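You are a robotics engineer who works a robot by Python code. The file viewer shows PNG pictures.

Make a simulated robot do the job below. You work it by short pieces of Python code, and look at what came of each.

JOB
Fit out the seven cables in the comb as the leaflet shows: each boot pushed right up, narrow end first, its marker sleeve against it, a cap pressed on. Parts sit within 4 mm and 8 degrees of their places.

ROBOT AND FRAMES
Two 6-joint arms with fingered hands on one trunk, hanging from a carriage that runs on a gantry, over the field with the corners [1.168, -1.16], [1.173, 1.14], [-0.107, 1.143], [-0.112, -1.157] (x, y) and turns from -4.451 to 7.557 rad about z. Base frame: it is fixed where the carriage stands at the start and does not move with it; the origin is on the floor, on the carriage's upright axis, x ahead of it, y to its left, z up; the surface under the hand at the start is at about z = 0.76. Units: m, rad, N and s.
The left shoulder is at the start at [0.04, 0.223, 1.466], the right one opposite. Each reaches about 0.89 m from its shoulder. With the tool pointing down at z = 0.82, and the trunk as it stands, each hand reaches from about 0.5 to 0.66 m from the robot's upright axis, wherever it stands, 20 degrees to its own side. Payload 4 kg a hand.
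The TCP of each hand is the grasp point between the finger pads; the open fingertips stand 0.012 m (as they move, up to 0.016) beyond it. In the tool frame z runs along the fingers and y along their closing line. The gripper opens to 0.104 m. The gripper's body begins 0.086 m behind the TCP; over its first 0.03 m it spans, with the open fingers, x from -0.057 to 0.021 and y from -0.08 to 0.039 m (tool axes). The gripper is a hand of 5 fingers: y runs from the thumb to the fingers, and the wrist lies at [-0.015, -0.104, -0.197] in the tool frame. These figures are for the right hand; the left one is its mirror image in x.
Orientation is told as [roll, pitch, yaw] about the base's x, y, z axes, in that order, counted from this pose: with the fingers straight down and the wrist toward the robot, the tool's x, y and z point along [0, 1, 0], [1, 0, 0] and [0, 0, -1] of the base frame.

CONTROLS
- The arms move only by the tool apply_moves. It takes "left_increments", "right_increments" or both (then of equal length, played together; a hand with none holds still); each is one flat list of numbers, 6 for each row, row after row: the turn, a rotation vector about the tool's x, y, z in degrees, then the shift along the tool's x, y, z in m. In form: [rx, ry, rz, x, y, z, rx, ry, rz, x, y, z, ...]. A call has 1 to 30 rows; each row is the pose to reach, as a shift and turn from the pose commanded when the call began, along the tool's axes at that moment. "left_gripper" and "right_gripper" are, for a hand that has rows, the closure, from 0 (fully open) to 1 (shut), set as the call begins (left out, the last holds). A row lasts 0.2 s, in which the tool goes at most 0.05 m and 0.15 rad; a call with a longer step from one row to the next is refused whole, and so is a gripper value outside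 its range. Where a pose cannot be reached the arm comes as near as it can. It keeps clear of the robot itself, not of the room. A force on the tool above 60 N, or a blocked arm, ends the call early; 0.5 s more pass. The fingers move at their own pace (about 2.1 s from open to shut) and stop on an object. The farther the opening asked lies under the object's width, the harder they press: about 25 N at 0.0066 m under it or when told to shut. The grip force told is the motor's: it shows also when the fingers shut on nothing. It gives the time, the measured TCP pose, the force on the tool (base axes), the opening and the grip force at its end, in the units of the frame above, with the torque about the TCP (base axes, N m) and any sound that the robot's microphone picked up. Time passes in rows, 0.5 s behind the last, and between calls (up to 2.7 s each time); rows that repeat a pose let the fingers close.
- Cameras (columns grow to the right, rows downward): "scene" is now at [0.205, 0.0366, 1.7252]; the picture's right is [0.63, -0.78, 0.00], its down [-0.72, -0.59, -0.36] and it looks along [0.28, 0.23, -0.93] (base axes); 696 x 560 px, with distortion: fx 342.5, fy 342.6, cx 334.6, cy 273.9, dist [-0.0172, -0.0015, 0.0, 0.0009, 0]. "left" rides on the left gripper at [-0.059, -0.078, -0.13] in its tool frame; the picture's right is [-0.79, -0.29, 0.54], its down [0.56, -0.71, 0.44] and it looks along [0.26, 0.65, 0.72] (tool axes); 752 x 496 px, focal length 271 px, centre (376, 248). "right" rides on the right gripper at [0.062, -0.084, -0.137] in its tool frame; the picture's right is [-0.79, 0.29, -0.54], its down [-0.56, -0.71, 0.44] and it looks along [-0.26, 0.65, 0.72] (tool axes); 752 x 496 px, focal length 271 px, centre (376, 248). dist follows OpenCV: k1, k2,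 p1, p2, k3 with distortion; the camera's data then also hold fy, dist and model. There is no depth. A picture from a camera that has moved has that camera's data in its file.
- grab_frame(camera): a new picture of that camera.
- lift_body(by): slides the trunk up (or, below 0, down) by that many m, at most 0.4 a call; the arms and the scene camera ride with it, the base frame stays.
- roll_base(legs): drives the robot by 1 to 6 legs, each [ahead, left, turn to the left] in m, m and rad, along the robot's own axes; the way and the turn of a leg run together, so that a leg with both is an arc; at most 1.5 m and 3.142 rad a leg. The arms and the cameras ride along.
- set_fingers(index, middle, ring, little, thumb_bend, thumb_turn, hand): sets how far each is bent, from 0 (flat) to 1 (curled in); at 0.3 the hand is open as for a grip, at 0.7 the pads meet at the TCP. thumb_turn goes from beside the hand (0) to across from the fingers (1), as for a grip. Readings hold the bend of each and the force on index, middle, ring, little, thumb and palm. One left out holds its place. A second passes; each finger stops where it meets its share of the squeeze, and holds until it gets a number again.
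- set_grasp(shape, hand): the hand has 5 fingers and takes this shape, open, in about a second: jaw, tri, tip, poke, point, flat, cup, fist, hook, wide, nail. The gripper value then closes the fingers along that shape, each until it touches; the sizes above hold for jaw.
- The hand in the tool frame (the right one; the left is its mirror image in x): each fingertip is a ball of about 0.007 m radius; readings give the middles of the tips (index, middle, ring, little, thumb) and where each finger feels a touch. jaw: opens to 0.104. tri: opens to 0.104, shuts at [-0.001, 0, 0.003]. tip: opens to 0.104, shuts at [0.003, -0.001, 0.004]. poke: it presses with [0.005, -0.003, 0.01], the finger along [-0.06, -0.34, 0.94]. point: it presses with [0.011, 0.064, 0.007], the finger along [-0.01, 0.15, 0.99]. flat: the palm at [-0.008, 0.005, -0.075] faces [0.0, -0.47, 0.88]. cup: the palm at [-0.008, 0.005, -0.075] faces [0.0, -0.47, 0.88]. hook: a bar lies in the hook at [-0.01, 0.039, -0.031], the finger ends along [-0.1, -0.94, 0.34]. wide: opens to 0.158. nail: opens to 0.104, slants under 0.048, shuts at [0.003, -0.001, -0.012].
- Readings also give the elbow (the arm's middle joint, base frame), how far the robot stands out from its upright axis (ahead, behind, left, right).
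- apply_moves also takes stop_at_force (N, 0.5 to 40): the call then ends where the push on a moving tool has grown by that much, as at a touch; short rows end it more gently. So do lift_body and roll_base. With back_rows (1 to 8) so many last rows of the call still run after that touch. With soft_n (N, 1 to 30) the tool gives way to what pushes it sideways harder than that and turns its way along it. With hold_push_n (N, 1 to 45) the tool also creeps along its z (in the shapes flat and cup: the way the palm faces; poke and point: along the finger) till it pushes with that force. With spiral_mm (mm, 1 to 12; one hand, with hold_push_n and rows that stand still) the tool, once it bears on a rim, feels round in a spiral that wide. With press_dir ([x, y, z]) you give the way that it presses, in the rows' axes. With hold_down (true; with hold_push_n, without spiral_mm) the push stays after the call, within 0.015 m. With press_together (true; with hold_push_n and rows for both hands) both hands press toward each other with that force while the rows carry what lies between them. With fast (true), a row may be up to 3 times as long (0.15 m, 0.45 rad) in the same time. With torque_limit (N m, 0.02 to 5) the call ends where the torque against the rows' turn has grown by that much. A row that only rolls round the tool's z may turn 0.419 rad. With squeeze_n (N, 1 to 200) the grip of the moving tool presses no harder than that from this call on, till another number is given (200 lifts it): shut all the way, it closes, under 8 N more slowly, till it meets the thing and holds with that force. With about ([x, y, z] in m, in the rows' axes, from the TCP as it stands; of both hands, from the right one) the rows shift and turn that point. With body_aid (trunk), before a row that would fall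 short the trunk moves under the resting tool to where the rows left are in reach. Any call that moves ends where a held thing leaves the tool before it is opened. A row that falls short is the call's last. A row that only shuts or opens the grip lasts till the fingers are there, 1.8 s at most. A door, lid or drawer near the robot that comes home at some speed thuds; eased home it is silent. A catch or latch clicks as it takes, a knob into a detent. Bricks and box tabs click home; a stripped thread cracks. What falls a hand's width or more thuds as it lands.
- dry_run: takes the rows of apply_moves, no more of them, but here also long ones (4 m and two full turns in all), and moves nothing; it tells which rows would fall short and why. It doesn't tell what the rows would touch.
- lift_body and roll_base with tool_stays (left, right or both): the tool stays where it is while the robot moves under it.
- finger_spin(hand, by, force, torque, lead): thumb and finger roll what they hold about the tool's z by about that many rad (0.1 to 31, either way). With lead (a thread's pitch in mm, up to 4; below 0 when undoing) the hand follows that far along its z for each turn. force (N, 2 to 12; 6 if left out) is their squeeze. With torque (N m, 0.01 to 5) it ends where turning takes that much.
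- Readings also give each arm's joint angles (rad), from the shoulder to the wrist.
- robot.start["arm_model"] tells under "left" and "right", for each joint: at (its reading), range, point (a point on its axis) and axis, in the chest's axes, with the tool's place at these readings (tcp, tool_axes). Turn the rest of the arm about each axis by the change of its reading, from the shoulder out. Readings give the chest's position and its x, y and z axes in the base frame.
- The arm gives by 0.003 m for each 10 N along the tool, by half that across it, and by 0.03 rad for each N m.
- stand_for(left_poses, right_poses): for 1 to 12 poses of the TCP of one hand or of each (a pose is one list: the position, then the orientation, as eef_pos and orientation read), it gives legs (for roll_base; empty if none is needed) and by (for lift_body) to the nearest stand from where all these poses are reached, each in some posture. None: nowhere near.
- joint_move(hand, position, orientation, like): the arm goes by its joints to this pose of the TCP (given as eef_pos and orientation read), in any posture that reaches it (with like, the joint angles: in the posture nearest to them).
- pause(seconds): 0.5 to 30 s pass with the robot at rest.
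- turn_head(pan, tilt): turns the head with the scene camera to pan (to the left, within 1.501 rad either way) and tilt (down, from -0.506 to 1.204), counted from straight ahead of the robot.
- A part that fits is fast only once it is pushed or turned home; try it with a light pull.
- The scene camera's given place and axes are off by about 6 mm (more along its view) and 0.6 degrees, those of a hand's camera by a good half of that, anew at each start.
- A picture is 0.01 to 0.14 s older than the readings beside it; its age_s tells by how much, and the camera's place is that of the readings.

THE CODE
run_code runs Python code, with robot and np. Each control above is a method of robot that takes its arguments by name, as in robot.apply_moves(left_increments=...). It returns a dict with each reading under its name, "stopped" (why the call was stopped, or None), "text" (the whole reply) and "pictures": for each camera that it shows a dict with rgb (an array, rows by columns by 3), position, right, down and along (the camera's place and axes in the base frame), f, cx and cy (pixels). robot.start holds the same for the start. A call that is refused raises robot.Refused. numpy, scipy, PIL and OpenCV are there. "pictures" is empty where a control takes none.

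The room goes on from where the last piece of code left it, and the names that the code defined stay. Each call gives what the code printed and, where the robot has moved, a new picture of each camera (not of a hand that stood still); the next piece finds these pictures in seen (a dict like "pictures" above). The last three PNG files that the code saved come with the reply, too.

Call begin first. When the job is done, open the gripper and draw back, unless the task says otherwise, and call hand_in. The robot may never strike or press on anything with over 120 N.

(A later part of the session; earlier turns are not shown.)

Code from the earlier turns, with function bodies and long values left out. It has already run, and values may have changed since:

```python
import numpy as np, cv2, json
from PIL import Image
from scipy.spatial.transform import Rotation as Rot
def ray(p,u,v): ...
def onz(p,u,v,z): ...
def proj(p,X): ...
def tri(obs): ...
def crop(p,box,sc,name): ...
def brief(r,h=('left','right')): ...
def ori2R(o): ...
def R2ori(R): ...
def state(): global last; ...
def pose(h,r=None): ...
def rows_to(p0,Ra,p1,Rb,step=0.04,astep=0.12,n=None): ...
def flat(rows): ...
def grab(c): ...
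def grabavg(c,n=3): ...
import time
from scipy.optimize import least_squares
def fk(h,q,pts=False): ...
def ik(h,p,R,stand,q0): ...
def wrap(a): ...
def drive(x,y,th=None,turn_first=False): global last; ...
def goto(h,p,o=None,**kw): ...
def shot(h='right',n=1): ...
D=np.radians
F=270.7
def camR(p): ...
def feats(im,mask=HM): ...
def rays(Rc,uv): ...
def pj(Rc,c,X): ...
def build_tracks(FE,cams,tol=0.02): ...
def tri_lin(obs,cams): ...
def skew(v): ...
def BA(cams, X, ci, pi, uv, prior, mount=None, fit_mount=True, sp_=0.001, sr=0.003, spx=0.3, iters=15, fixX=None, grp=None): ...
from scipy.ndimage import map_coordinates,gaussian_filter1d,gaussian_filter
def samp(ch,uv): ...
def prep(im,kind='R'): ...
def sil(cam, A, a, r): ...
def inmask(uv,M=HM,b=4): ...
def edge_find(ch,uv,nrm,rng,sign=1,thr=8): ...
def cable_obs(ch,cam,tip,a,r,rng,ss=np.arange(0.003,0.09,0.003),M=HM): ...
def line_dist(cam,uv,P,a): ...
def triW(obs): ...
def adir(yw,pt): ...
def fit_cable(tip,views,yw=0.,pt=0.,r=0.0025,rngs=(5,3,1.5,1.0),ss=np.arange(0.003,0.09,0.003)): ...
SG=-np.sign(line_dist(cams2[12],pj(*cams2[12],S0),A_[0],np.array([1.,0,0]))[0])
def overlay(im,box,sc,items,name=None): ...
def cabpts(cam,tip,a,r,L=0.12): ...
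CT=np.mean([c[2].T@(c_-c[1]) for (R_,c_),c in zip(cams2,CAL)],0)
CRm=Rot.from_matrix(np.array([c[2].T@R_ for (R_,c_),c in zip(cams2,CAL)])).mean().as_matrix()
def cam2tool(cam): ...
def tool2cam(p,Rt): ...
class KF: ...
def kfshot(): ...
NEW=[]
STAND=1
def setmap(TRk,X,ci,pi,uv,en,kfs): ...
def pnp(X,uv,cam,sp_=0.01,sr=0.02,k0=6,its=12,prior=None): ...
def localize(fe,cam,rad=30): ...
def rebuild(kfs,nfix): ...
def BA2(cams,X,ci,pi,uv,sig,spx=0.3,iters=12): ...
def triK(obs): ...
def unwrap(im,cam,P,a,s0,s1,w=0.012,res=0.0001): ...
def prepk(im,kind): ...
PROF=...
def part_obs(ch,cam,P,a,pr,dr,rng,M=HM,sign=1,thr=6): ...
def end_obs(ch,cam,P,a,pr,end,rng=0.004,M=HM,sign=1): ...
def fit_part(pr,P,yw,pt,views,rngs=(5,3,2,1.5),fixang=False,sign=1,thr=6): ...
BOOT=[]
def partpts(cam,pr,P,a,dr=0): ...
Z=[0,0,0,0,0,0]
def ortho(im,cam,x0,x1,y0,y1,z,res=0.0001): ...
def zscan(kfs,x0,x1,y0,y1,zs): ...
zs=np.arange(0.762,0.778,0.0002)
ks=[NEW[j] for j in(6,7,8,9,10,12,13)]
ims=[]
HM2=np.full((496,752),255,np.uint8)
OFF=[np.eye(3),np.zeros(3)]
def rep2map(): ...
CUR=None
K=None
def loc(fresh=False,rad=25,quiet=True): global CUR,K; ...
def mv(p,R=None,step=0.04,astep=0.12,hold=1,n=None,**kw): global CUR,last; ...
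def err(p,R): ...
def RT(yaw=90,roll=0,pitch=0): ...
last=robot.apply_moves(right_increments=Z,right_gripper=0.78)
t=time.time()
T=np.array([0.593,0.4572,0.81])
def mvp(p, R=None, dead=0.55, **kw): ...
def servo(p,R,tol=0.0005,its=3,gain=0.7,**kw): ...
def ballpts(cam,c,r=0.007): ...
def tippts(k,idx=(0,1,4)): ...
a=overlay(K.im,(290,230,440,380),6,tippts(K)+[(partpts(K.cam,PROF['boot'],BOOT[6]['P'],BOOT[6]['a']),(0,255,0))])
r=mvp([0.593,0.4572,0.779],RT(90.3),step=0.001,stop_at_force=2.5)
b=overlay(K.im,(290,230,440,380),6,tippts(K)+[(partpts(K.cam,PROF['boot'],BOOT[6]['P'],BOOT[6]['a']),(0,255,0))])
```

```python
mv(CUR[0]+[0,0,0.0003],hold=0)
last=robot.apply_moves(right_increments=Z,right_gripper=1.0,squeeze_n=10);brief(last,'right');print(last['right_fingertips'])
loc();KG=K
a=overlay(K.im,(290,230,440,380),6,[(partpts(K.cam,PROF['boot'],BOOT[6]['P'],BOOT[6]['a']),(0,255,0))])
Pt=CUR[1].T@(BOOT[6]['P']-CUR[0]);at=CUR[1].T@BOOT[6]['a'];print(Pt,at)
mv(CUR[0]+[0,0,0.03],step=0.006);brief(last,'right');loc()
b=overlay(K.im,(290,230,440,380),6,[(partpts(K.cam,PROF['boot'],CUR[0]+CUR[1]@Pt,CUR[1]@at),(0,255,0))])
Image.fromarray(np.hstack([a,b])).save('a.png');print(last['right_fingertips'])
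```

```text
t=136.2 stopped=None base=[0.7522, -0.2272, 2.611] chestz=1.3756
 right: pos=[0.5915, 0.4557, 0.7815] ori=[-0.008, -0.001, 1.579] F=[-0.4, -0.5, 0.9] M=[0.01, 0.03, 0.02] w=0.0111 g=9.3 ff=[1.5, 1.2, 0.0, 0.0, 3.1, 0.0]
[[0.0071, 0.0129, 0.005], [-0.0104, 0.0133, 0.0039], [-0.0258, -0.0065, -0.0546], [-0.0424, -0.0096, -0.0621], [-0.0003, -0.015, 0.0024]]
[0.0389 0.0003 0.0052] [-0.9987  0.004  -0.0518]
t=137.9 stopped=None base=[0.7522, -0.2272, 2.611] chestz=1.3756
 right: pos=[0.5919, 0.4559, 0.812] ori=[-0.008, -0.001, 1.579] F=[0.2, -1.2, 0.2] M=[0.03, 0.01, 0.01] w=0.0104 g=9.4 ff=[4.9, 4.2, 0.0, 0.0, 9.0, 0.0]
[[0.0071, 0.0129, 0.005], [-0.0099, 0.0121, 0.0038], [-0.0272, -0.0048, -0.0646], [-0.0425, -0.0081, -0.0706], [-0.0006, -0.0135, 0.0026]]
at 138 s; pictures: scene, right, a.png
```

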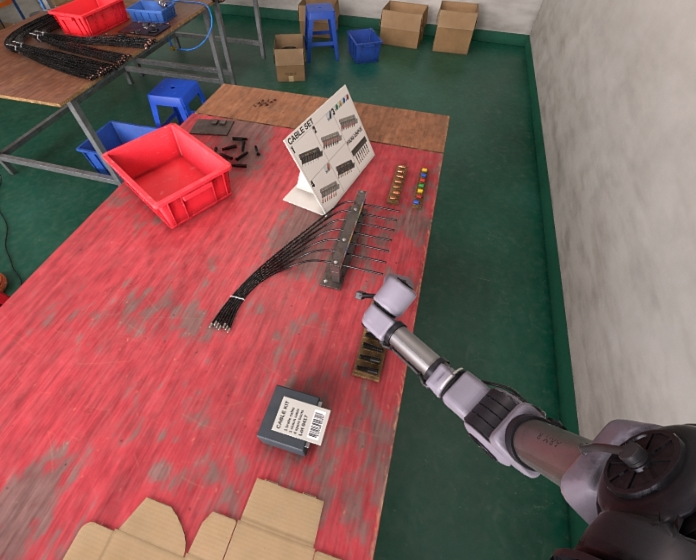

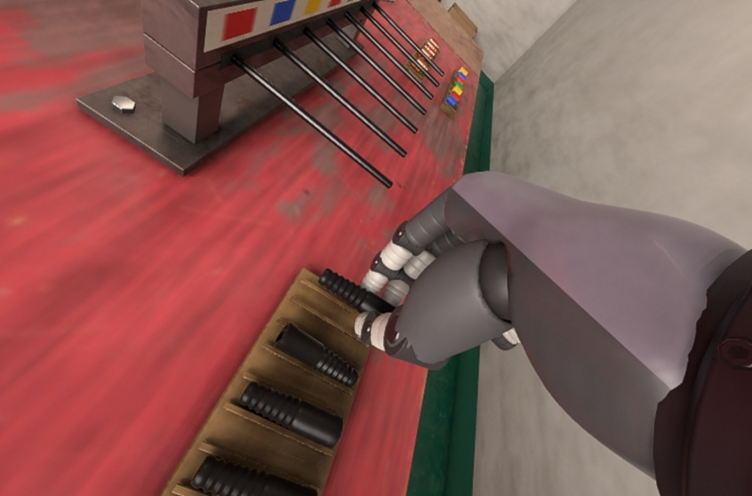

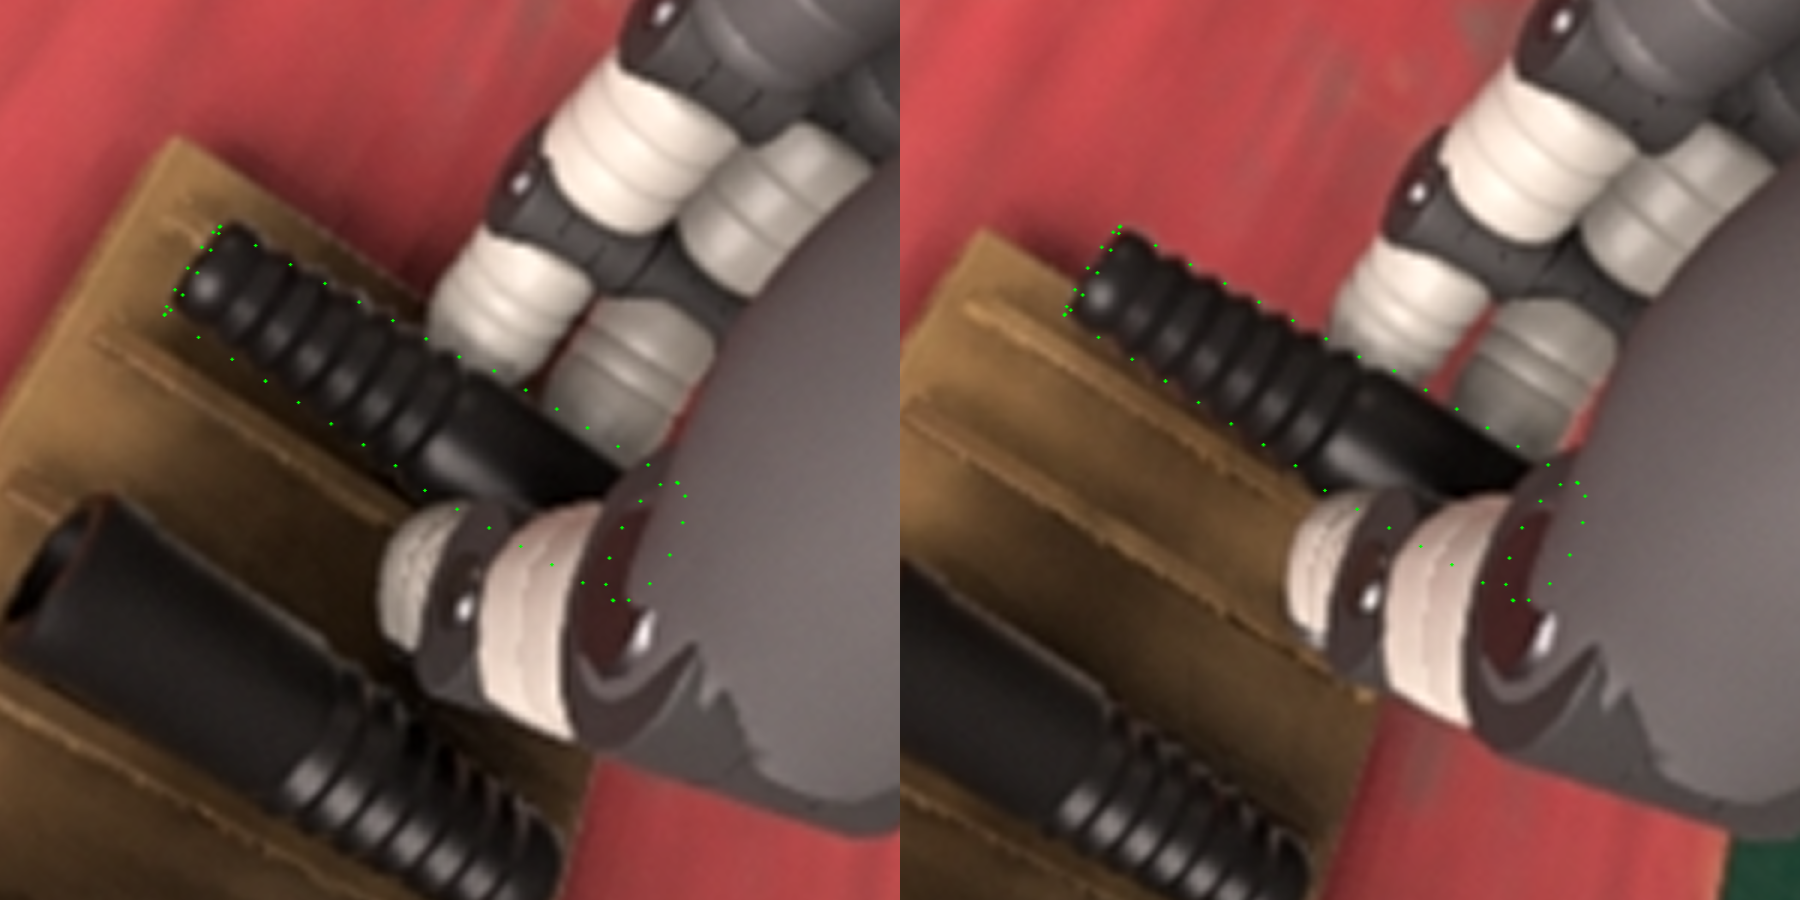

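```python
def drv(x,y,th=None,**kw):
    global CUR,STAND
    drive(x,y,th,**kw);STAND+=1;CUR=rep2map()
    if last['stopped']: print('DRIVE STOPPED',last['stopped'])
CA=np.array([1,0.0046,-0.0003]);CA/=np.linalg.norm(CA)
TIP=[np.array([0.5612-0.00021*i,0.5346+0.046*i,0.8298+0.00008*i]) for i in range(7)]
def align_R(at,Rnom):
    # smallest turn of Rnom that lays the part's axis (tool frame, mouth->tail) along the cable
    a=Rnom@at;v=np.cross(a,CA);return Rot.from_rotvec(v/np.linalg.norm(v)*np.arcsin(np.linalg.norm(v))).as_matrix()@Rnom
def tool_for(i,gap,Pt,R): return TIP[i]+CA*gap-R@Pt
mv([0.63,0.47,0.89],RT(90.3),step=0.02)
drv(0.752,0.11);brief(last,'right');loc();print(CUR[0],K.n)
Rw=align_R(at,RT(90.3))
print(servo(tool_for(6,0.012,Pt,Rw),Rw,step=0.02));print(K.n,K.sd[3:]*1e3)
def show(k,kind,Pt,at,i=None,box=(270,220,420,350),sc=7,name='a.png'):
    it=[(partpts(k.cam,PROF[kind],k.tool[0]+k.tool[1]@Pt,k.tool[1]@at),(0,255,0))]
    if i is not None: it.append((cabpts(k.cam,TIP[i],CA,0.00275,0.05),(0,255,255)))
    return overlay(k.im,box,sc,it,name)
show(K,'boot',Pt,at,6);
```

```text
t=141.7 stopped=None base=[0.745, 0.1109, 2.613] chestz=1.3752
 right: pos=[0.6246, 0.8075, 0.8896] ori=[0.001, -0.002, 1.577] F=[0.5, 1.1, 0.4] M=[-0.02, 0.0, -0.01] w=0.0103 g=9.9 ff=[5.3, 4.0, 0.1, 0.0, 9.4, 0.0]
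[0.624  0.8079 0.8917] 120
(array([ 0.5024, -0.4421,  0.7493]), array([ 0.0521, -0.1709,  0.2038]))
125 [0.2588 0.1448 0.2522]
at 144 s; pictures: scene, right, left, a.png
```

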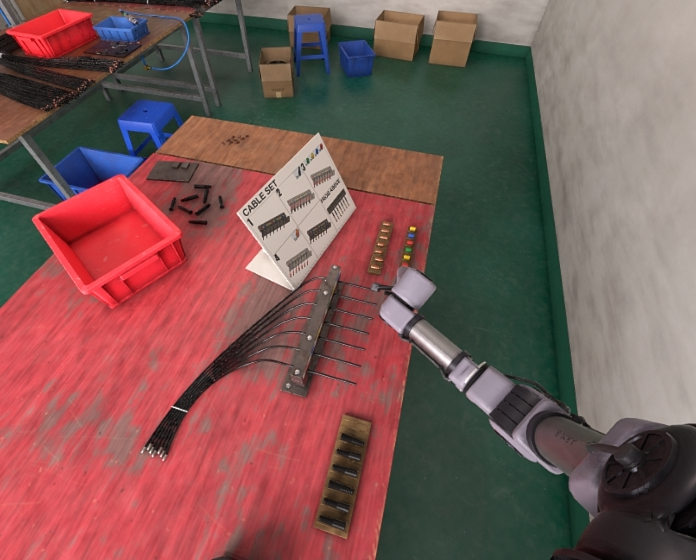

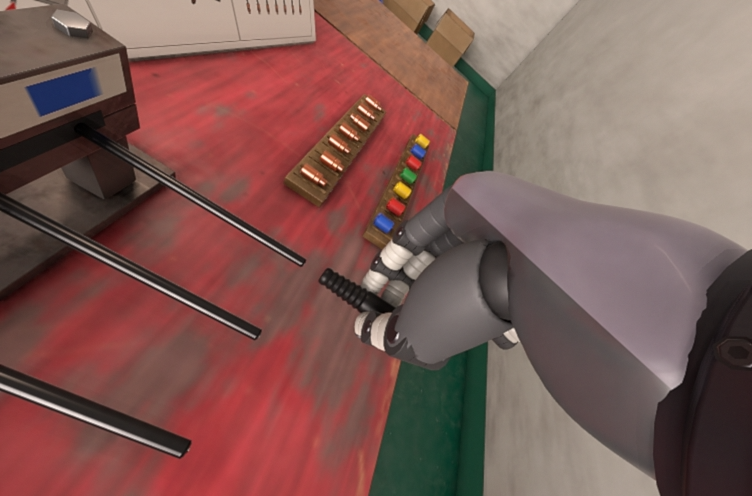

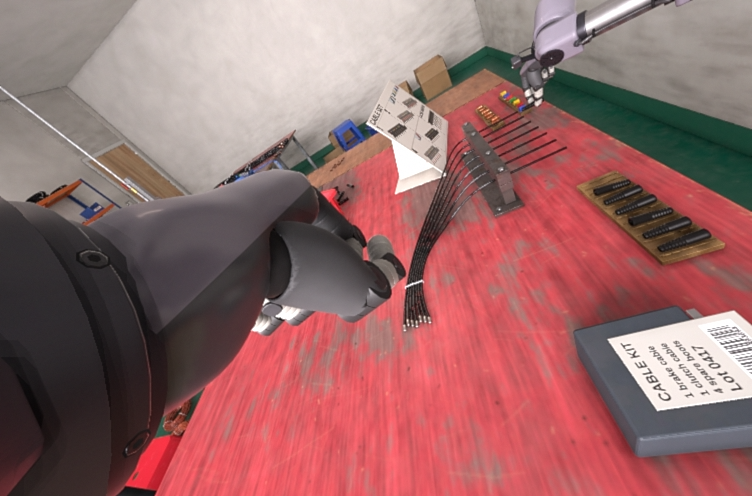

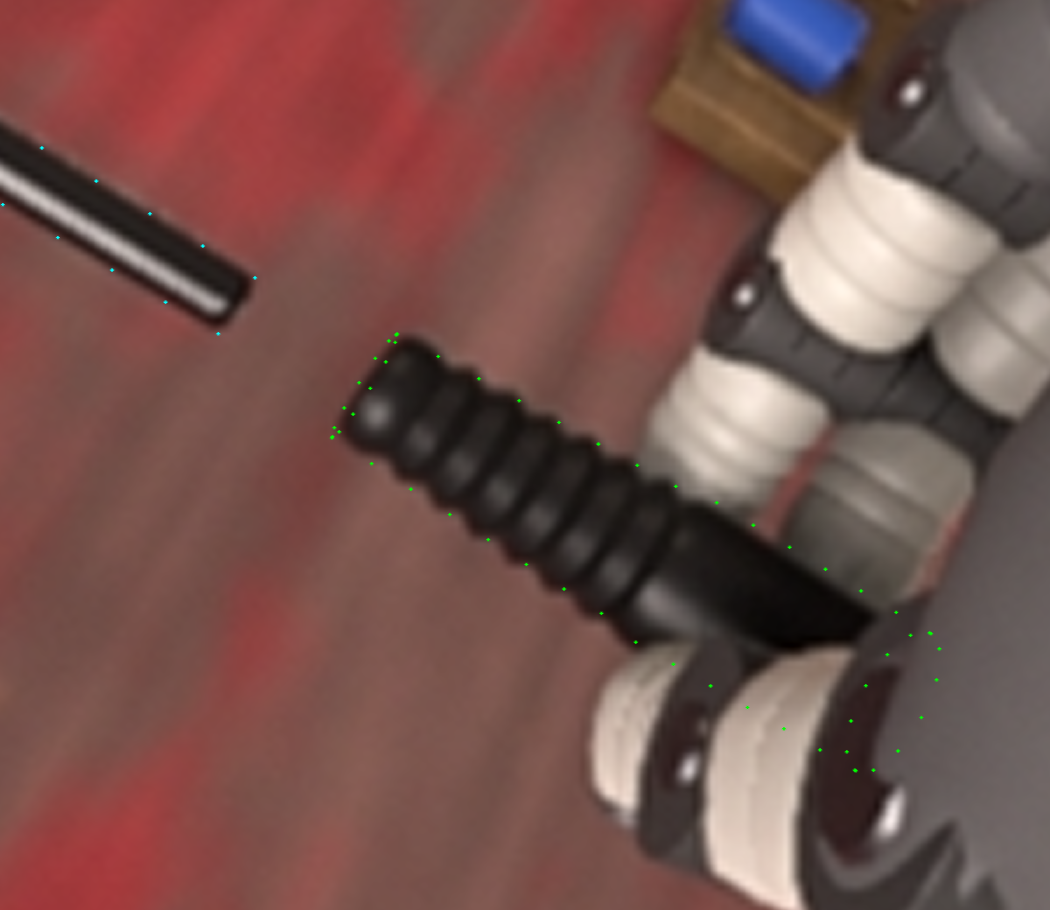

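```python
HMP=np.full((496,752),255,np.uint8)
TC=(CRm,CT)   # camera in the tool frame
PROF['bootH']=dict(PROF['boot']);PROF['bootH']['s']=np.arange(0.002,0.028,0.0005);PROF['bootH']['L']=0.055
def fit_hand(im,kind,Pt,at,ch='R',sign=1,rngs=(3,2,1.5),wang=0.3,thr=5,M=HMP):
    pr=PROF[kind];c=prepk(im,ch);P=np.array(Pt,float);a=np.array(at,float);dr=0
    for rng in rngs:
        v=CT-P;v-=a*(v@a);v/=np.linalg.norm(v);n=np.cross(a,v)
        ob=part_obs(c,TC,P,a,pr,dr,rng,M=M,sign=sign,thr=thr)
        def f(x):
            Q=P+x[0]*n;b=a+x[1]*n;b/=np.linalg.norm(b)
            return np.concatenate([[x[1]*wang*57]]+[(line_dist(TC,e,Q,b)+(1 if side==0 else -1)*(pr['r'](s_)+x[2])*SG)*F/0.165 for side,(s_,e) in enumerate(ob) if len(e)])
        so=least_squares(f,[0,0,dr],loss='soft_l1',f_scale=0.5,x_scale=[1e-3,1e-2,1e-3]);x=so.x
        P=P+x[0]*n;a=a+x[1]*n;a/=np.linalg.norm(a);dr=x[2]
        P=P+a*end_obs(c,TC,P,a,pr,0,rng=0.003,M=M,sign=sign)
    return P,a,dr,np.median(abs(so.fun))
Pt,at,dr,res=fit_hand(K.im,'bootH',[0.0389,0.0012,0.0065],[-0.9976,0.004,-0.069]);print(Pt,at,dr,res)
def mouth_err(i,Pt):
    d=CUR[0]+CUR[1]@Pt-TIP[i];e1=np.cross([0,0,1.],CA);return np.array([d@CA,d@e1,d@np.cross(CA,e1)])*1e3
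def line_up(i,gap,Pt,Rw,tol=0.35,its=5):
    for it in range(its):
        e=mouth_err(i,Pt);ea=np.degrees(np.linalg.norm(Rot.from_matrix(CUR[1]@Rw.T).as_rotvec()))
        if np.hypot(e[1],e[2])<tol and abs(e[0]-gap*1e3)<1 and ea<0.8: break
        R=CUR[1] if ea<0.7 else Rw
        T=tool_for(i,gap,Pt,R);d=T-CUR[0]
        if np.linalg.norm(d)<0.0015: T=CUR[0]+0.65*d
        mv(T,R,step=0.01);loc()
    return mouth_err(i,Pt),it
Rw=align_R(at,RT(90.3))
print(line_up(6,0.003,Pt,Rw));a=show(K,'bootH',Pt,at,6,sc=6,name=None)
r=mv(CUR[0]-CA*0.012,step=0.001,stop_at_force=2.5);brief(r,'right');loc();print(mouth_err(6,Pt))
b=show(K,'bootH',Pt,at,6,sc=6,name=None);Image.fromarray(np.hstack([a,b])).save('a.png')
```

```text
[0.0385 0.0016 0.0063] [-0.9983 -0.0328 -0.0475] 5.341392971896317e-05 0.3890044995007997
(array([3.1085, 0.2531, 0.7667]), 4)
t=149.7 stopped=None base=[0.745, 0.1114, 2.613] chestz=1.3752
 right: pos=[0.5934, 0.8094, 0.8335] ori=[0.048, -0.001, 1.601] F=[0.8, 0.1, 0.0] M=[0.02, -0.02, -0.01] w=0.0103 g=10.2 ff=[5.4, 4.0, 0.0, 0.0, 9.2, 0.0]
[-7.7443 -0.3343  0.365 ]
at 150 s; pictures: scene, right, a.png
```

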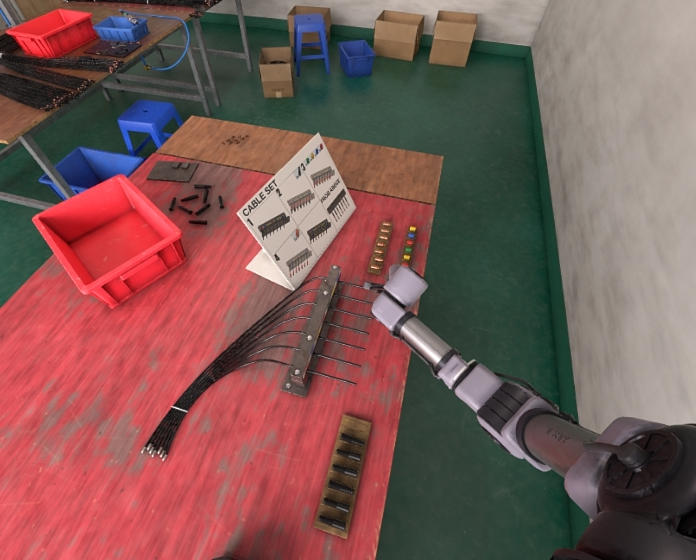

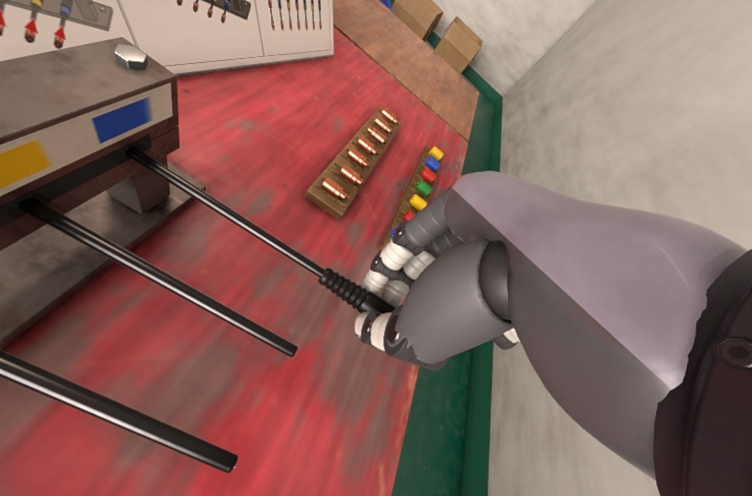

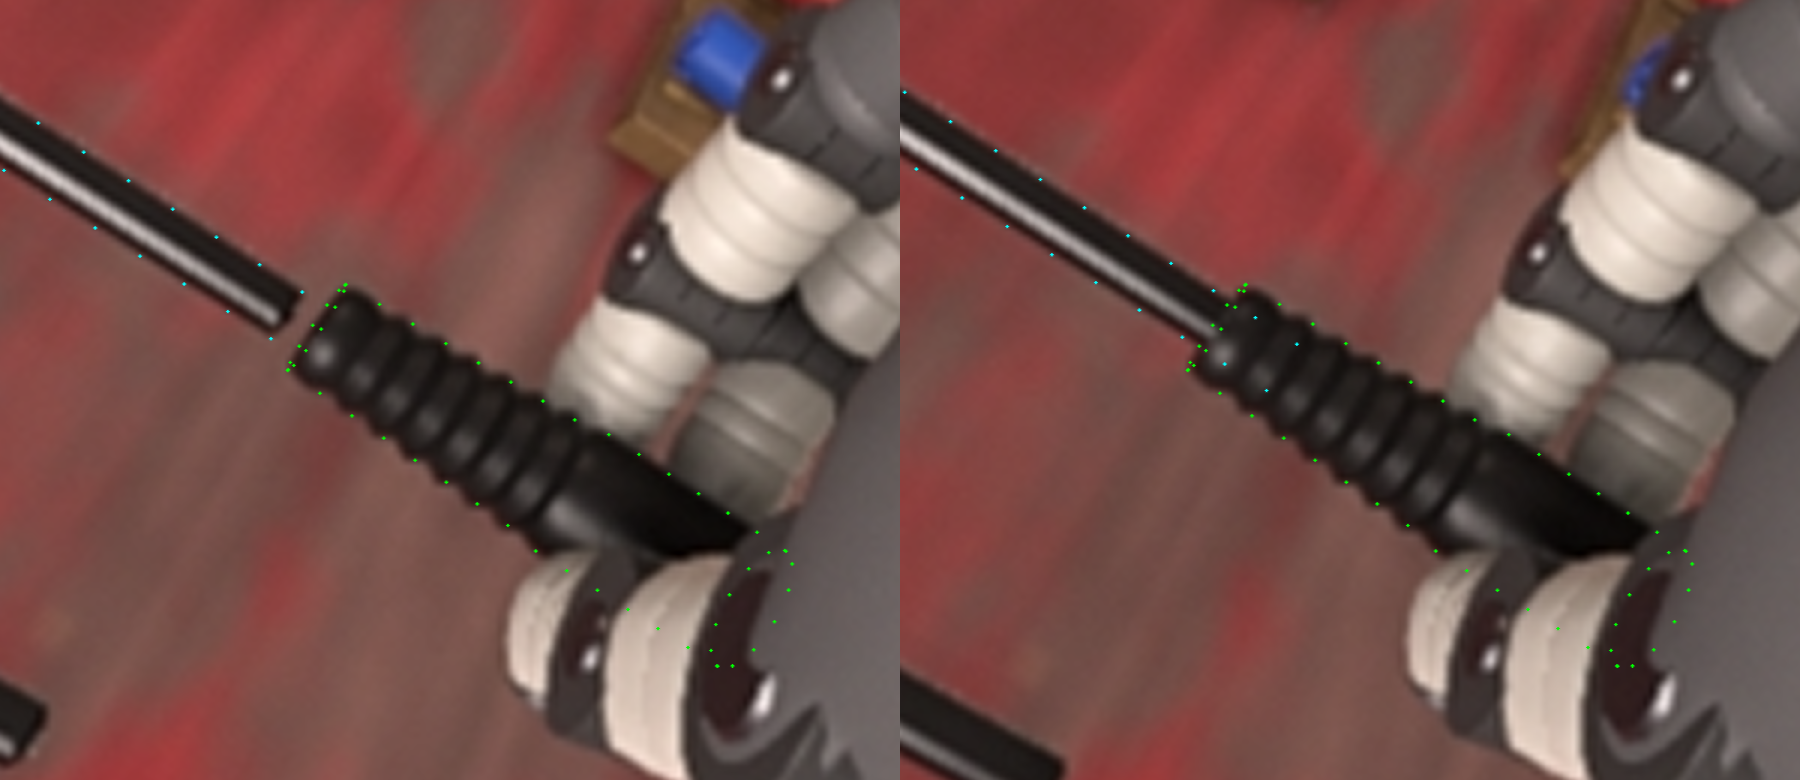

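```python
def fmean(n=3):
    global last
    last=robot.pause(seconds=1.0);return np.array(last['right_ft_force'])
ims=[]
for g in (-0.03,-0.07):
    r=mv(tool_for(6,g,Pt,CUR[1]),step=0.002,stop_at_force=4);print(fmean());brief(last,'right');loc();print(mouth_err(6,Pt))
    ims.append(show(K,'bootH',Pt,at,6,box=(220,190,440,370),sc=4,name=None))
    if r['stopped']: break
Image.fromarray(np.hstack(ims)).save('a.png')
```

```text
[-0.4  1.4 -0.3]
t=153.6 stopped=None base=[0.745, 0.1114, 2.613] chestz=1.3752
 right: pos=[0.5682, 0.8094, 0.8345] ori=[0.048, -0.001, 1.601] F=[-0.4, 1.4, -0.3] M=[-0.03, 0.02, -0.02] w=0.0103 g=9.7 ff=[5.4, 4.1, 0.0, 0.0, 9.3, 0.0]
[-31.1298  -0.7795   0.9638]
[0.7 0.  0.3]
t=159.2 stopped=None base=[0.745, 0.1114, 2.613] chestz=1.3752
 right: pos=[0.5303, 0.8099, 0.8334] ori=[0.048, -0.001, 1.601] F=[0.7, 0.0, 0.3] M=[0.0, -0.02, 0.0] w=0.0108 g=9.9 ff=[5.3, 3.3, 0.0, 0.1, 8.7, 0.1]
[-69.8769  -0.2032  -0.0445]
at 159 s; pictures: scene, right, a.png
```

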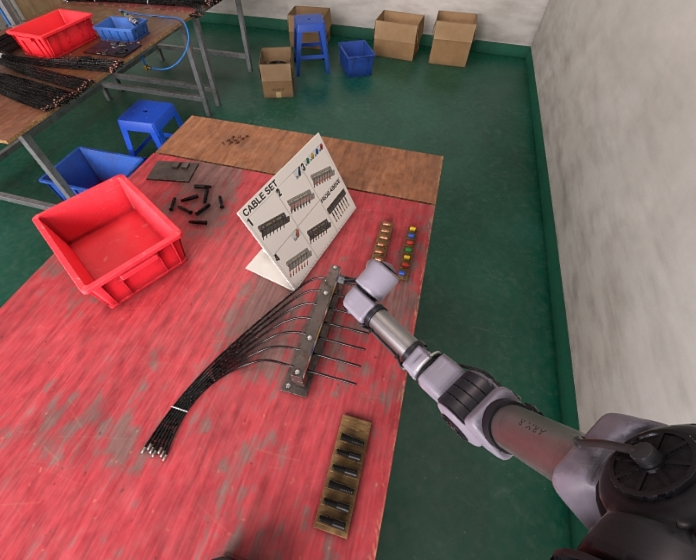

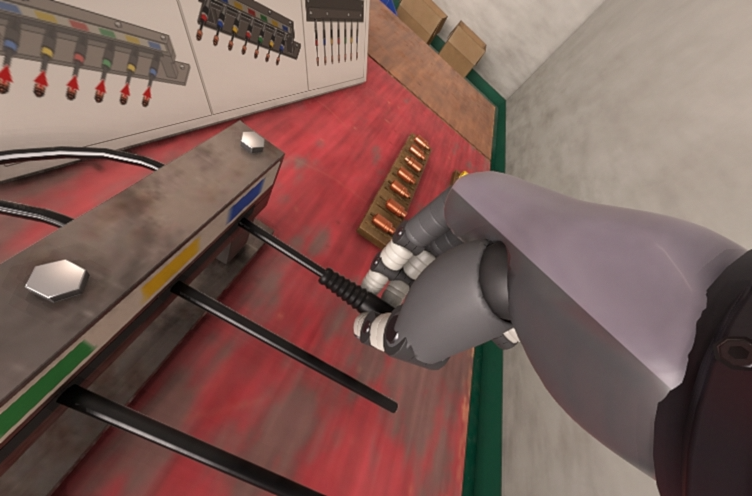

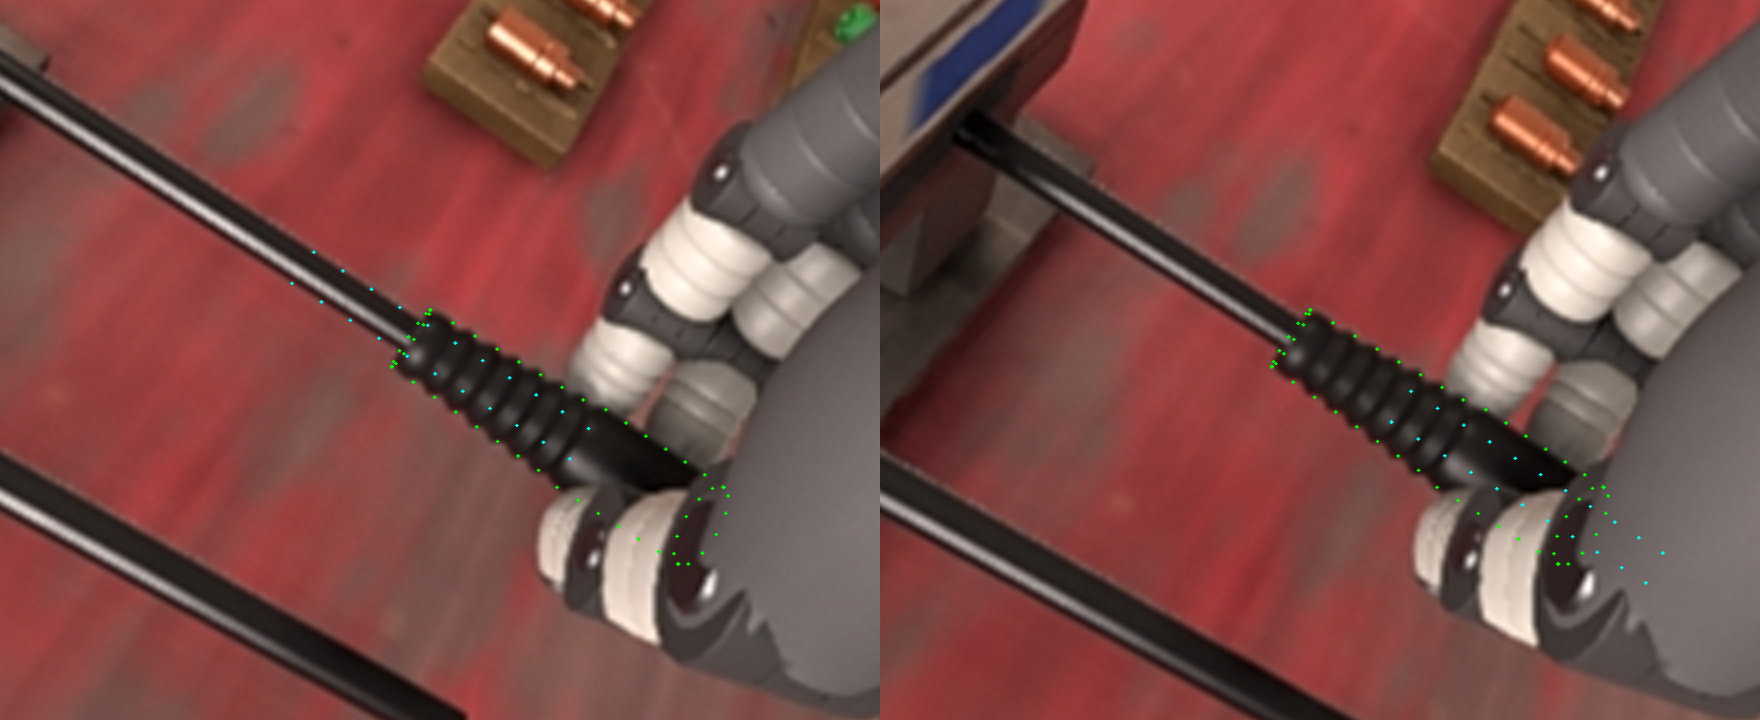

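```python
r=mv(tool_for(6,-0.115,Pt,CUR[1]),step=0.003,stop_at_force=4);loc();print(mouth_err(6,Pt),last['right_ft_force'])
if not r['stopped']:
    r=mv(tool_for(6,-0.134,Pt,CUR[1]),step=0.001,stop_at_force=3.5);brief(last,'right');loc();print(mouth_err(6,Pt))
show(K,'bootH',Pt,at,None,box=(220,190,440,370),sc=5);
```

```text
[-114.0752    0.1669   -0.1231] [-0.1, -0.3, 1.1]
STOPPED: stopped in row 14 (right hand): the force on the tool changed by as much as was asked; the commanded pose now lies on the row's line, as far along as the tool got
t=166.2 stopped=stopped in row 14 (right hand): the force on the tool changed by as much as was asked; the commanded pose now lies on the row's line, as far along as the tool got base=[0.745, 0.1114, 2.613] chestz=1.3752
 right: pos=[0.4746, 0.8116, 0.8343] ori=[0.047, -0.001, 1.601] F=[3.4, 0.0, 0.2] M=[0.04, 0.02, 0.0] w=0.0105 g=10.3 ff=[5.4, 4.3, 0.0, 0.0, 9.3, 0.0]
[-124.7533    0.7577    0.1147]
at 166 s; pictures: scene, right, a.png
```

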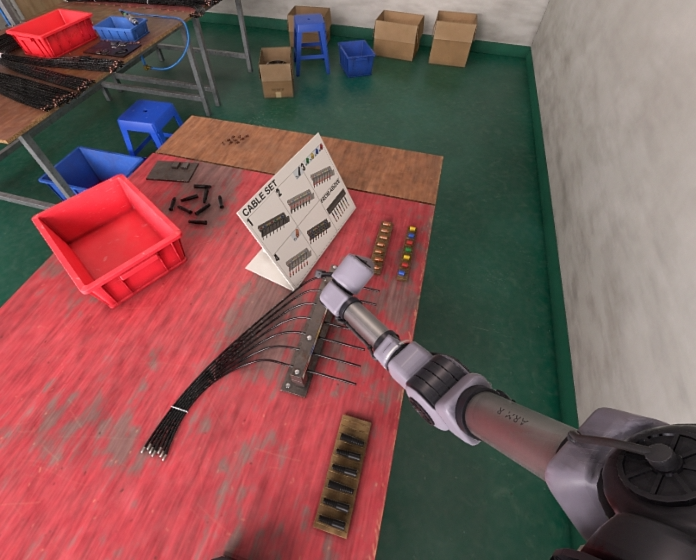

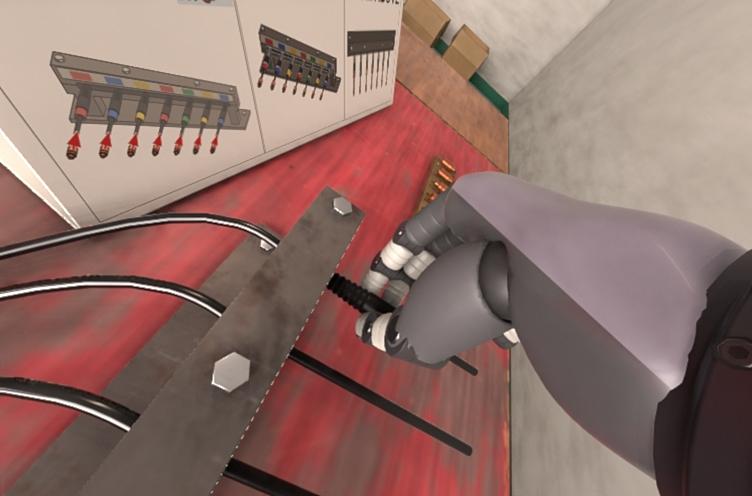

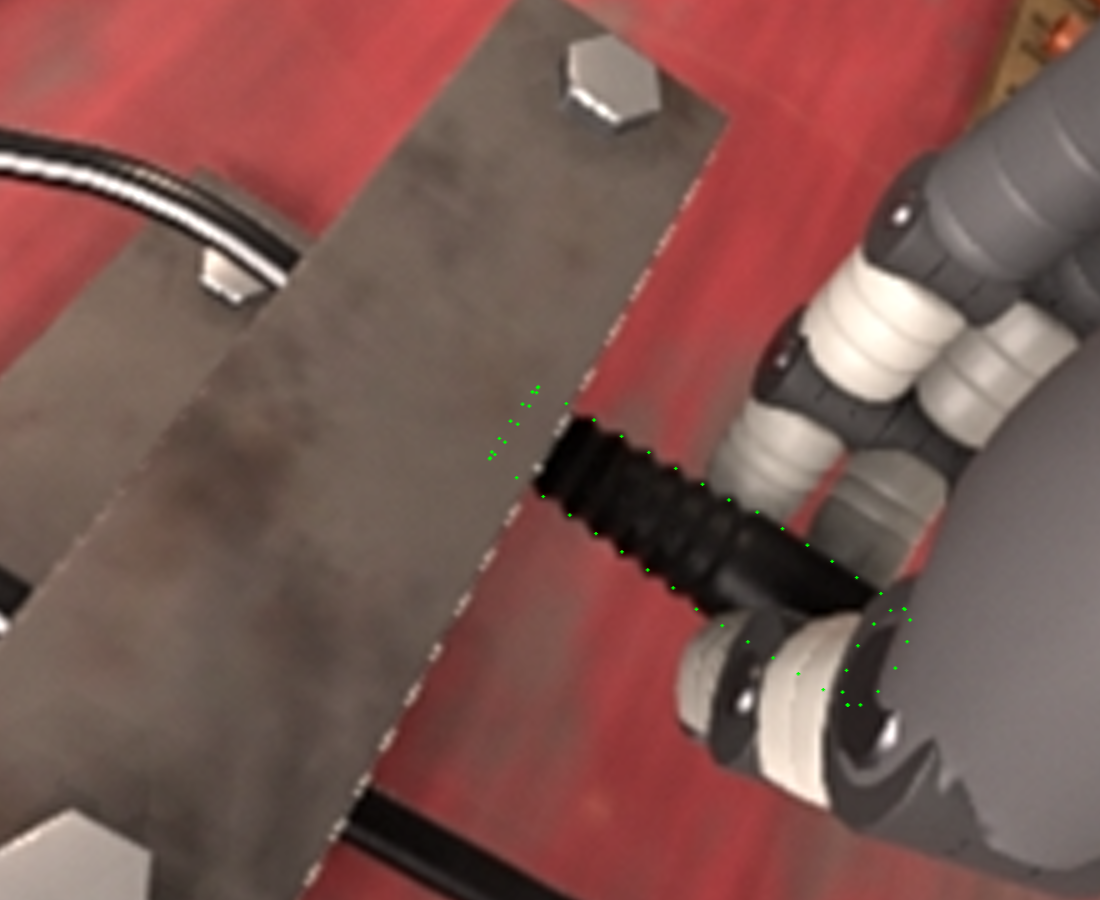

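```python
def grip(g,hold=0,**kw):
    global last
    last=robot.apply_moves(right_increments=Z*(1+hold),right_gripper=g,**kw);return last
grip(0.76);brief(last,'right')
mv(CUR[0]+[0,0,0.04],step=0.008);
mv([0.58,0.80,0.88],RT(90.3),step=0.03);loc()
overlay(K.im,(40,60,400,380),3.5,[(partpts(K.cam,PROF['bootH'],TIP[6]-CA*0.125,CA),(0,255,0))],'a.png');
```

```text
t=167.7 stopped=None base=[0.745, 0.1114, 2.613] chestz=1.3752
 right: pos=[0.4741, 0.8109, 0.834] ori=[0.048, -0.001, 1.601] F=[-0.6, -1.0, -0.8] M=[0.05, -0.02, 0.0] w=0.0255 g=0.0 ff=[0.1, 0.1, 0.0, 0.0, 0.1, 0.0]
at 171 s; pictures: scene, right, a.png
```

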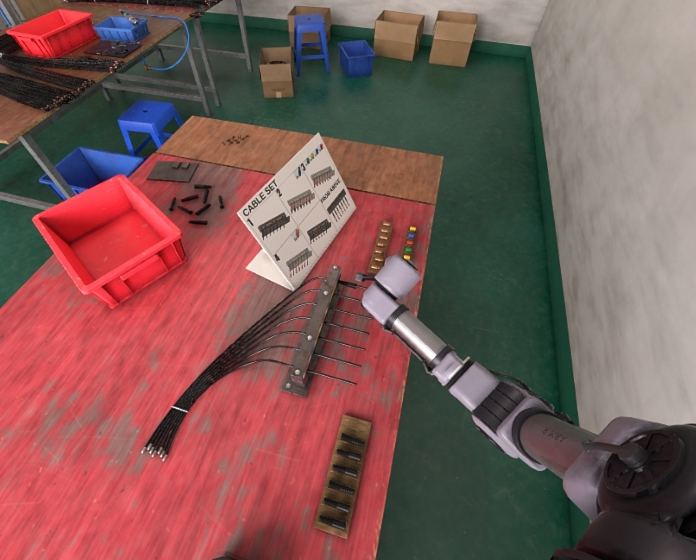

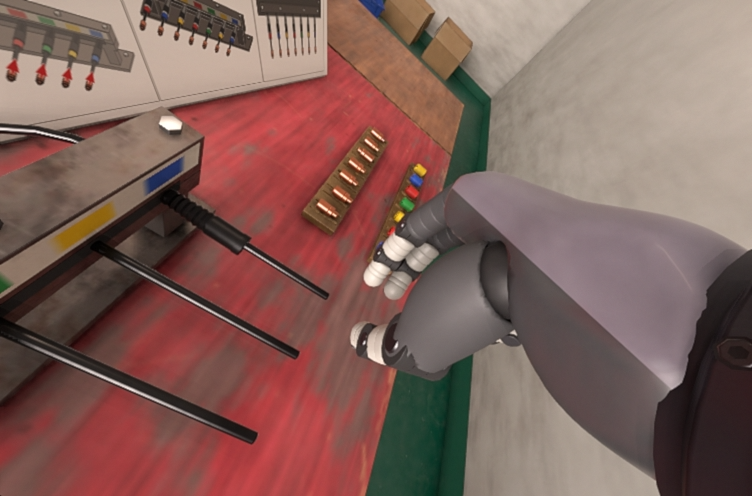

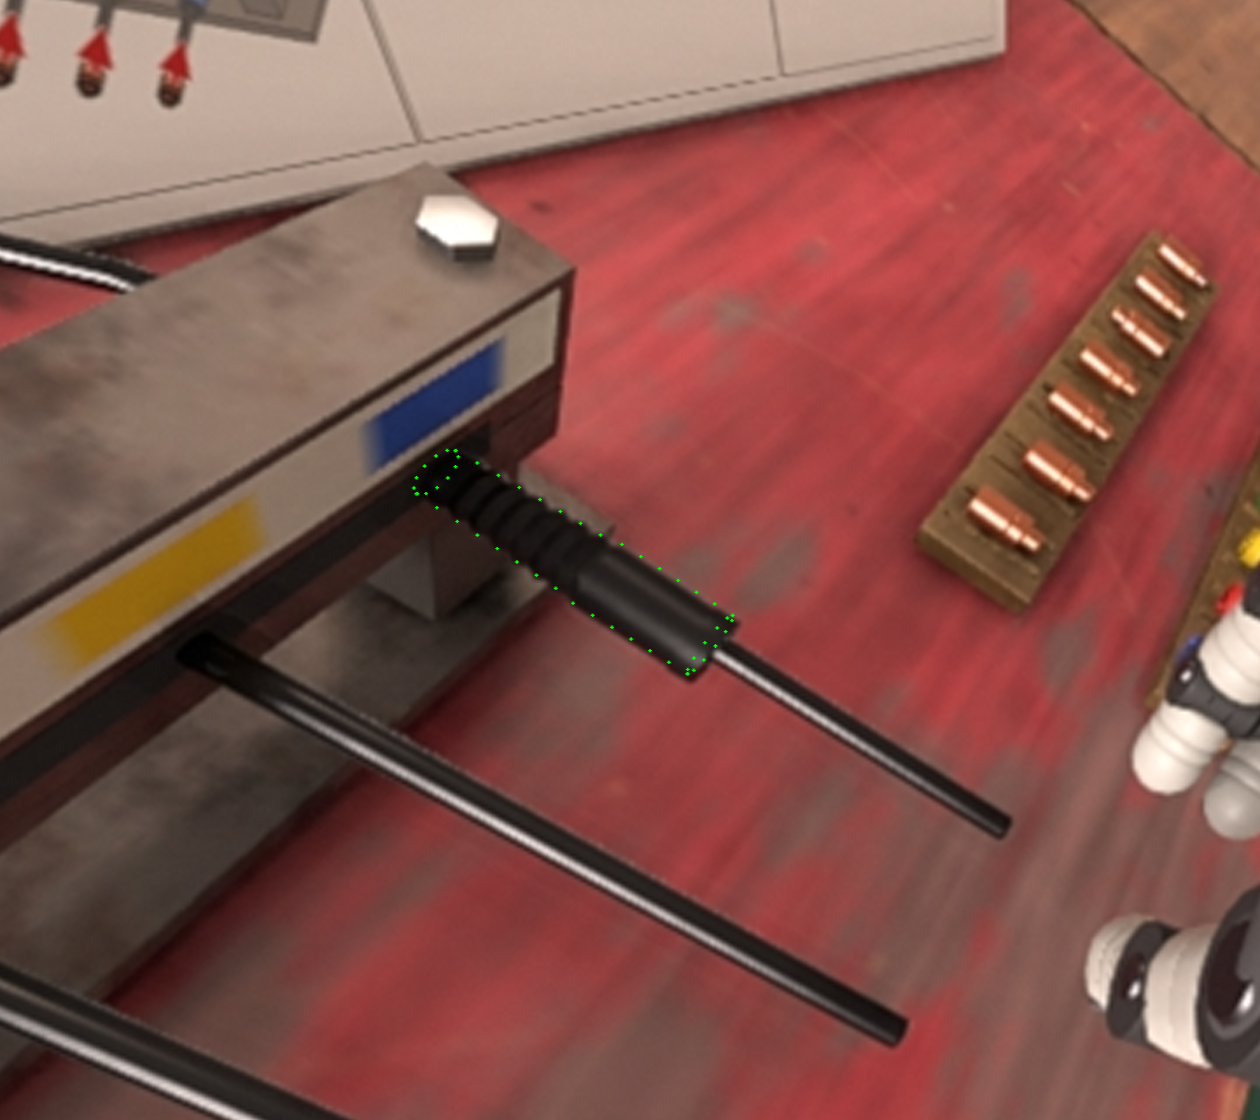

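```python
def boot_pose(j):
    rev=j in(2,5);y=0.2590+0.0331*j
    P=np.array([0.6103 if rev else 0.5545-0.00015*j,y,0.7753]);a=np.array([-1 if rev else 1,0.0046*(-1 if rev else 1),0.069]);return P,a/np.linalg.norm(a)
LOG=[]
def pick_boot(j,yaw=90.3):
    global Pt,at,IMS
    P,a=boot_pose(j);R=RT(yaw);G=P+a*0.039;T=G-R@np.array([0,0.0008,0]);T[2]=0.7823
    mv([T[0],T[1],0.82],R,step=0.03,right_gripper=0.81);loc()
    e=servo([T[0],T[1],0.793],R,step=0.01,tol=0.0007);print('above',e,last['right_gripper_width'])
    i0=overlay(K.im,(290,230,440,380),4,[(partpts(K.cam,PROF['boot'],P,a),(0,255,0))])
    mvp(T,R,step=0.0015,stop_at_force=2.5);loc();print('down',err(T,R)[0],last['right_finger forces'])
    if CUR[0][2]>T[2]+0.0015:
        Image.fromarray(np.hstack([i0,overlay(K.im,(290,230,440,380),4,[])])).save('a.png');raise Exception('too high')
    Pt=CUR[1].T@(P-CUR[0]);at=CUR[1].T@a
    grip(1.0,hold=3,squeeze_n=10)
    mv(CUR[0]+[0,0,0.012],step=0.004,hold=0);mv(CUR[0]+[0,0,0.03],step=0.015);brief(last,'right');loc();print(Pt,at)
    IMS=[i0,show(K,'boot',Pt,at,box=(290,230,440,380),sc=4,name=None)]
    assert last['right_gripper_width']>0.007
def carry_to(i,kind,by=None,gap=0.012):
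    global Rw
    mv([0.63,CUR[0][1],0.875],step=0.03)
    by=TIP[i][1]-0.68 if by is None else by
    d=by-last['robot x, y, heading'][1]
    if abs(d)>0.03: drv(0.752,by);loc()
    Rw=align_R(at,RT(90.3));T=tool_for(i,gap,Pt,Rw)
    mv([0.63,T[1],0.86],Rw,step=0.03);mv(T,Rw,step=0.015);loc()
def goto_tray(y):
    mv([0.62,CUR[0][1],0.89],RT(90.3),step=0.03)
    drv(0.752,y-0.66);loc()
goto_tray(0.39)
pick_boot(4)
carry_to(5,'boot')
Pt,at,dr,res=fit_hand(K.im,'bootH',Pt,at,wang=1.0);print(Pt,at,dr,res)
Rw=align_R(at,RT(90.3));print(line_up(5,0.003,Pt,Rw))
IMS.append(show(K,'bootH',Pt,at,5,box=(270,220,420,370),sc=4,name=None));Image.fromarray(np.hstack(IMS)).save('a.png')
```

```text
above (array([-0.0998,  0.3271,  0.5041]), array([ 0.1249,  0.1451, -0.1146])) 0.0185
STOPPED: stopped in row 8 (right hand): the force on the tool changed by as much as was asked; the commanded pose now lies on the row's line, as far along as the tool got
down [0.4624 0.9033 3.5686] [0.2, 0.9, 0.0, 0.0, 0.0, 0.1]
Traceback (most recent call last):
  File "code35", line 32, in <module>
    pick_boot(4)
    ~~~~~~~~~^^^
  File "code35", line 14, in pick_boot
    Image.fromarray(np.hstack([i0,overlay(K.im,(290,230,440,380),4,[])])).save('a.png');raise Exception('too high')
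                                                                                        ^^^^^^^^^^^^^^^^^^^^^^^^^^^
Exception: too high
at 180 s; pictures: scene, right, left, a.png
```

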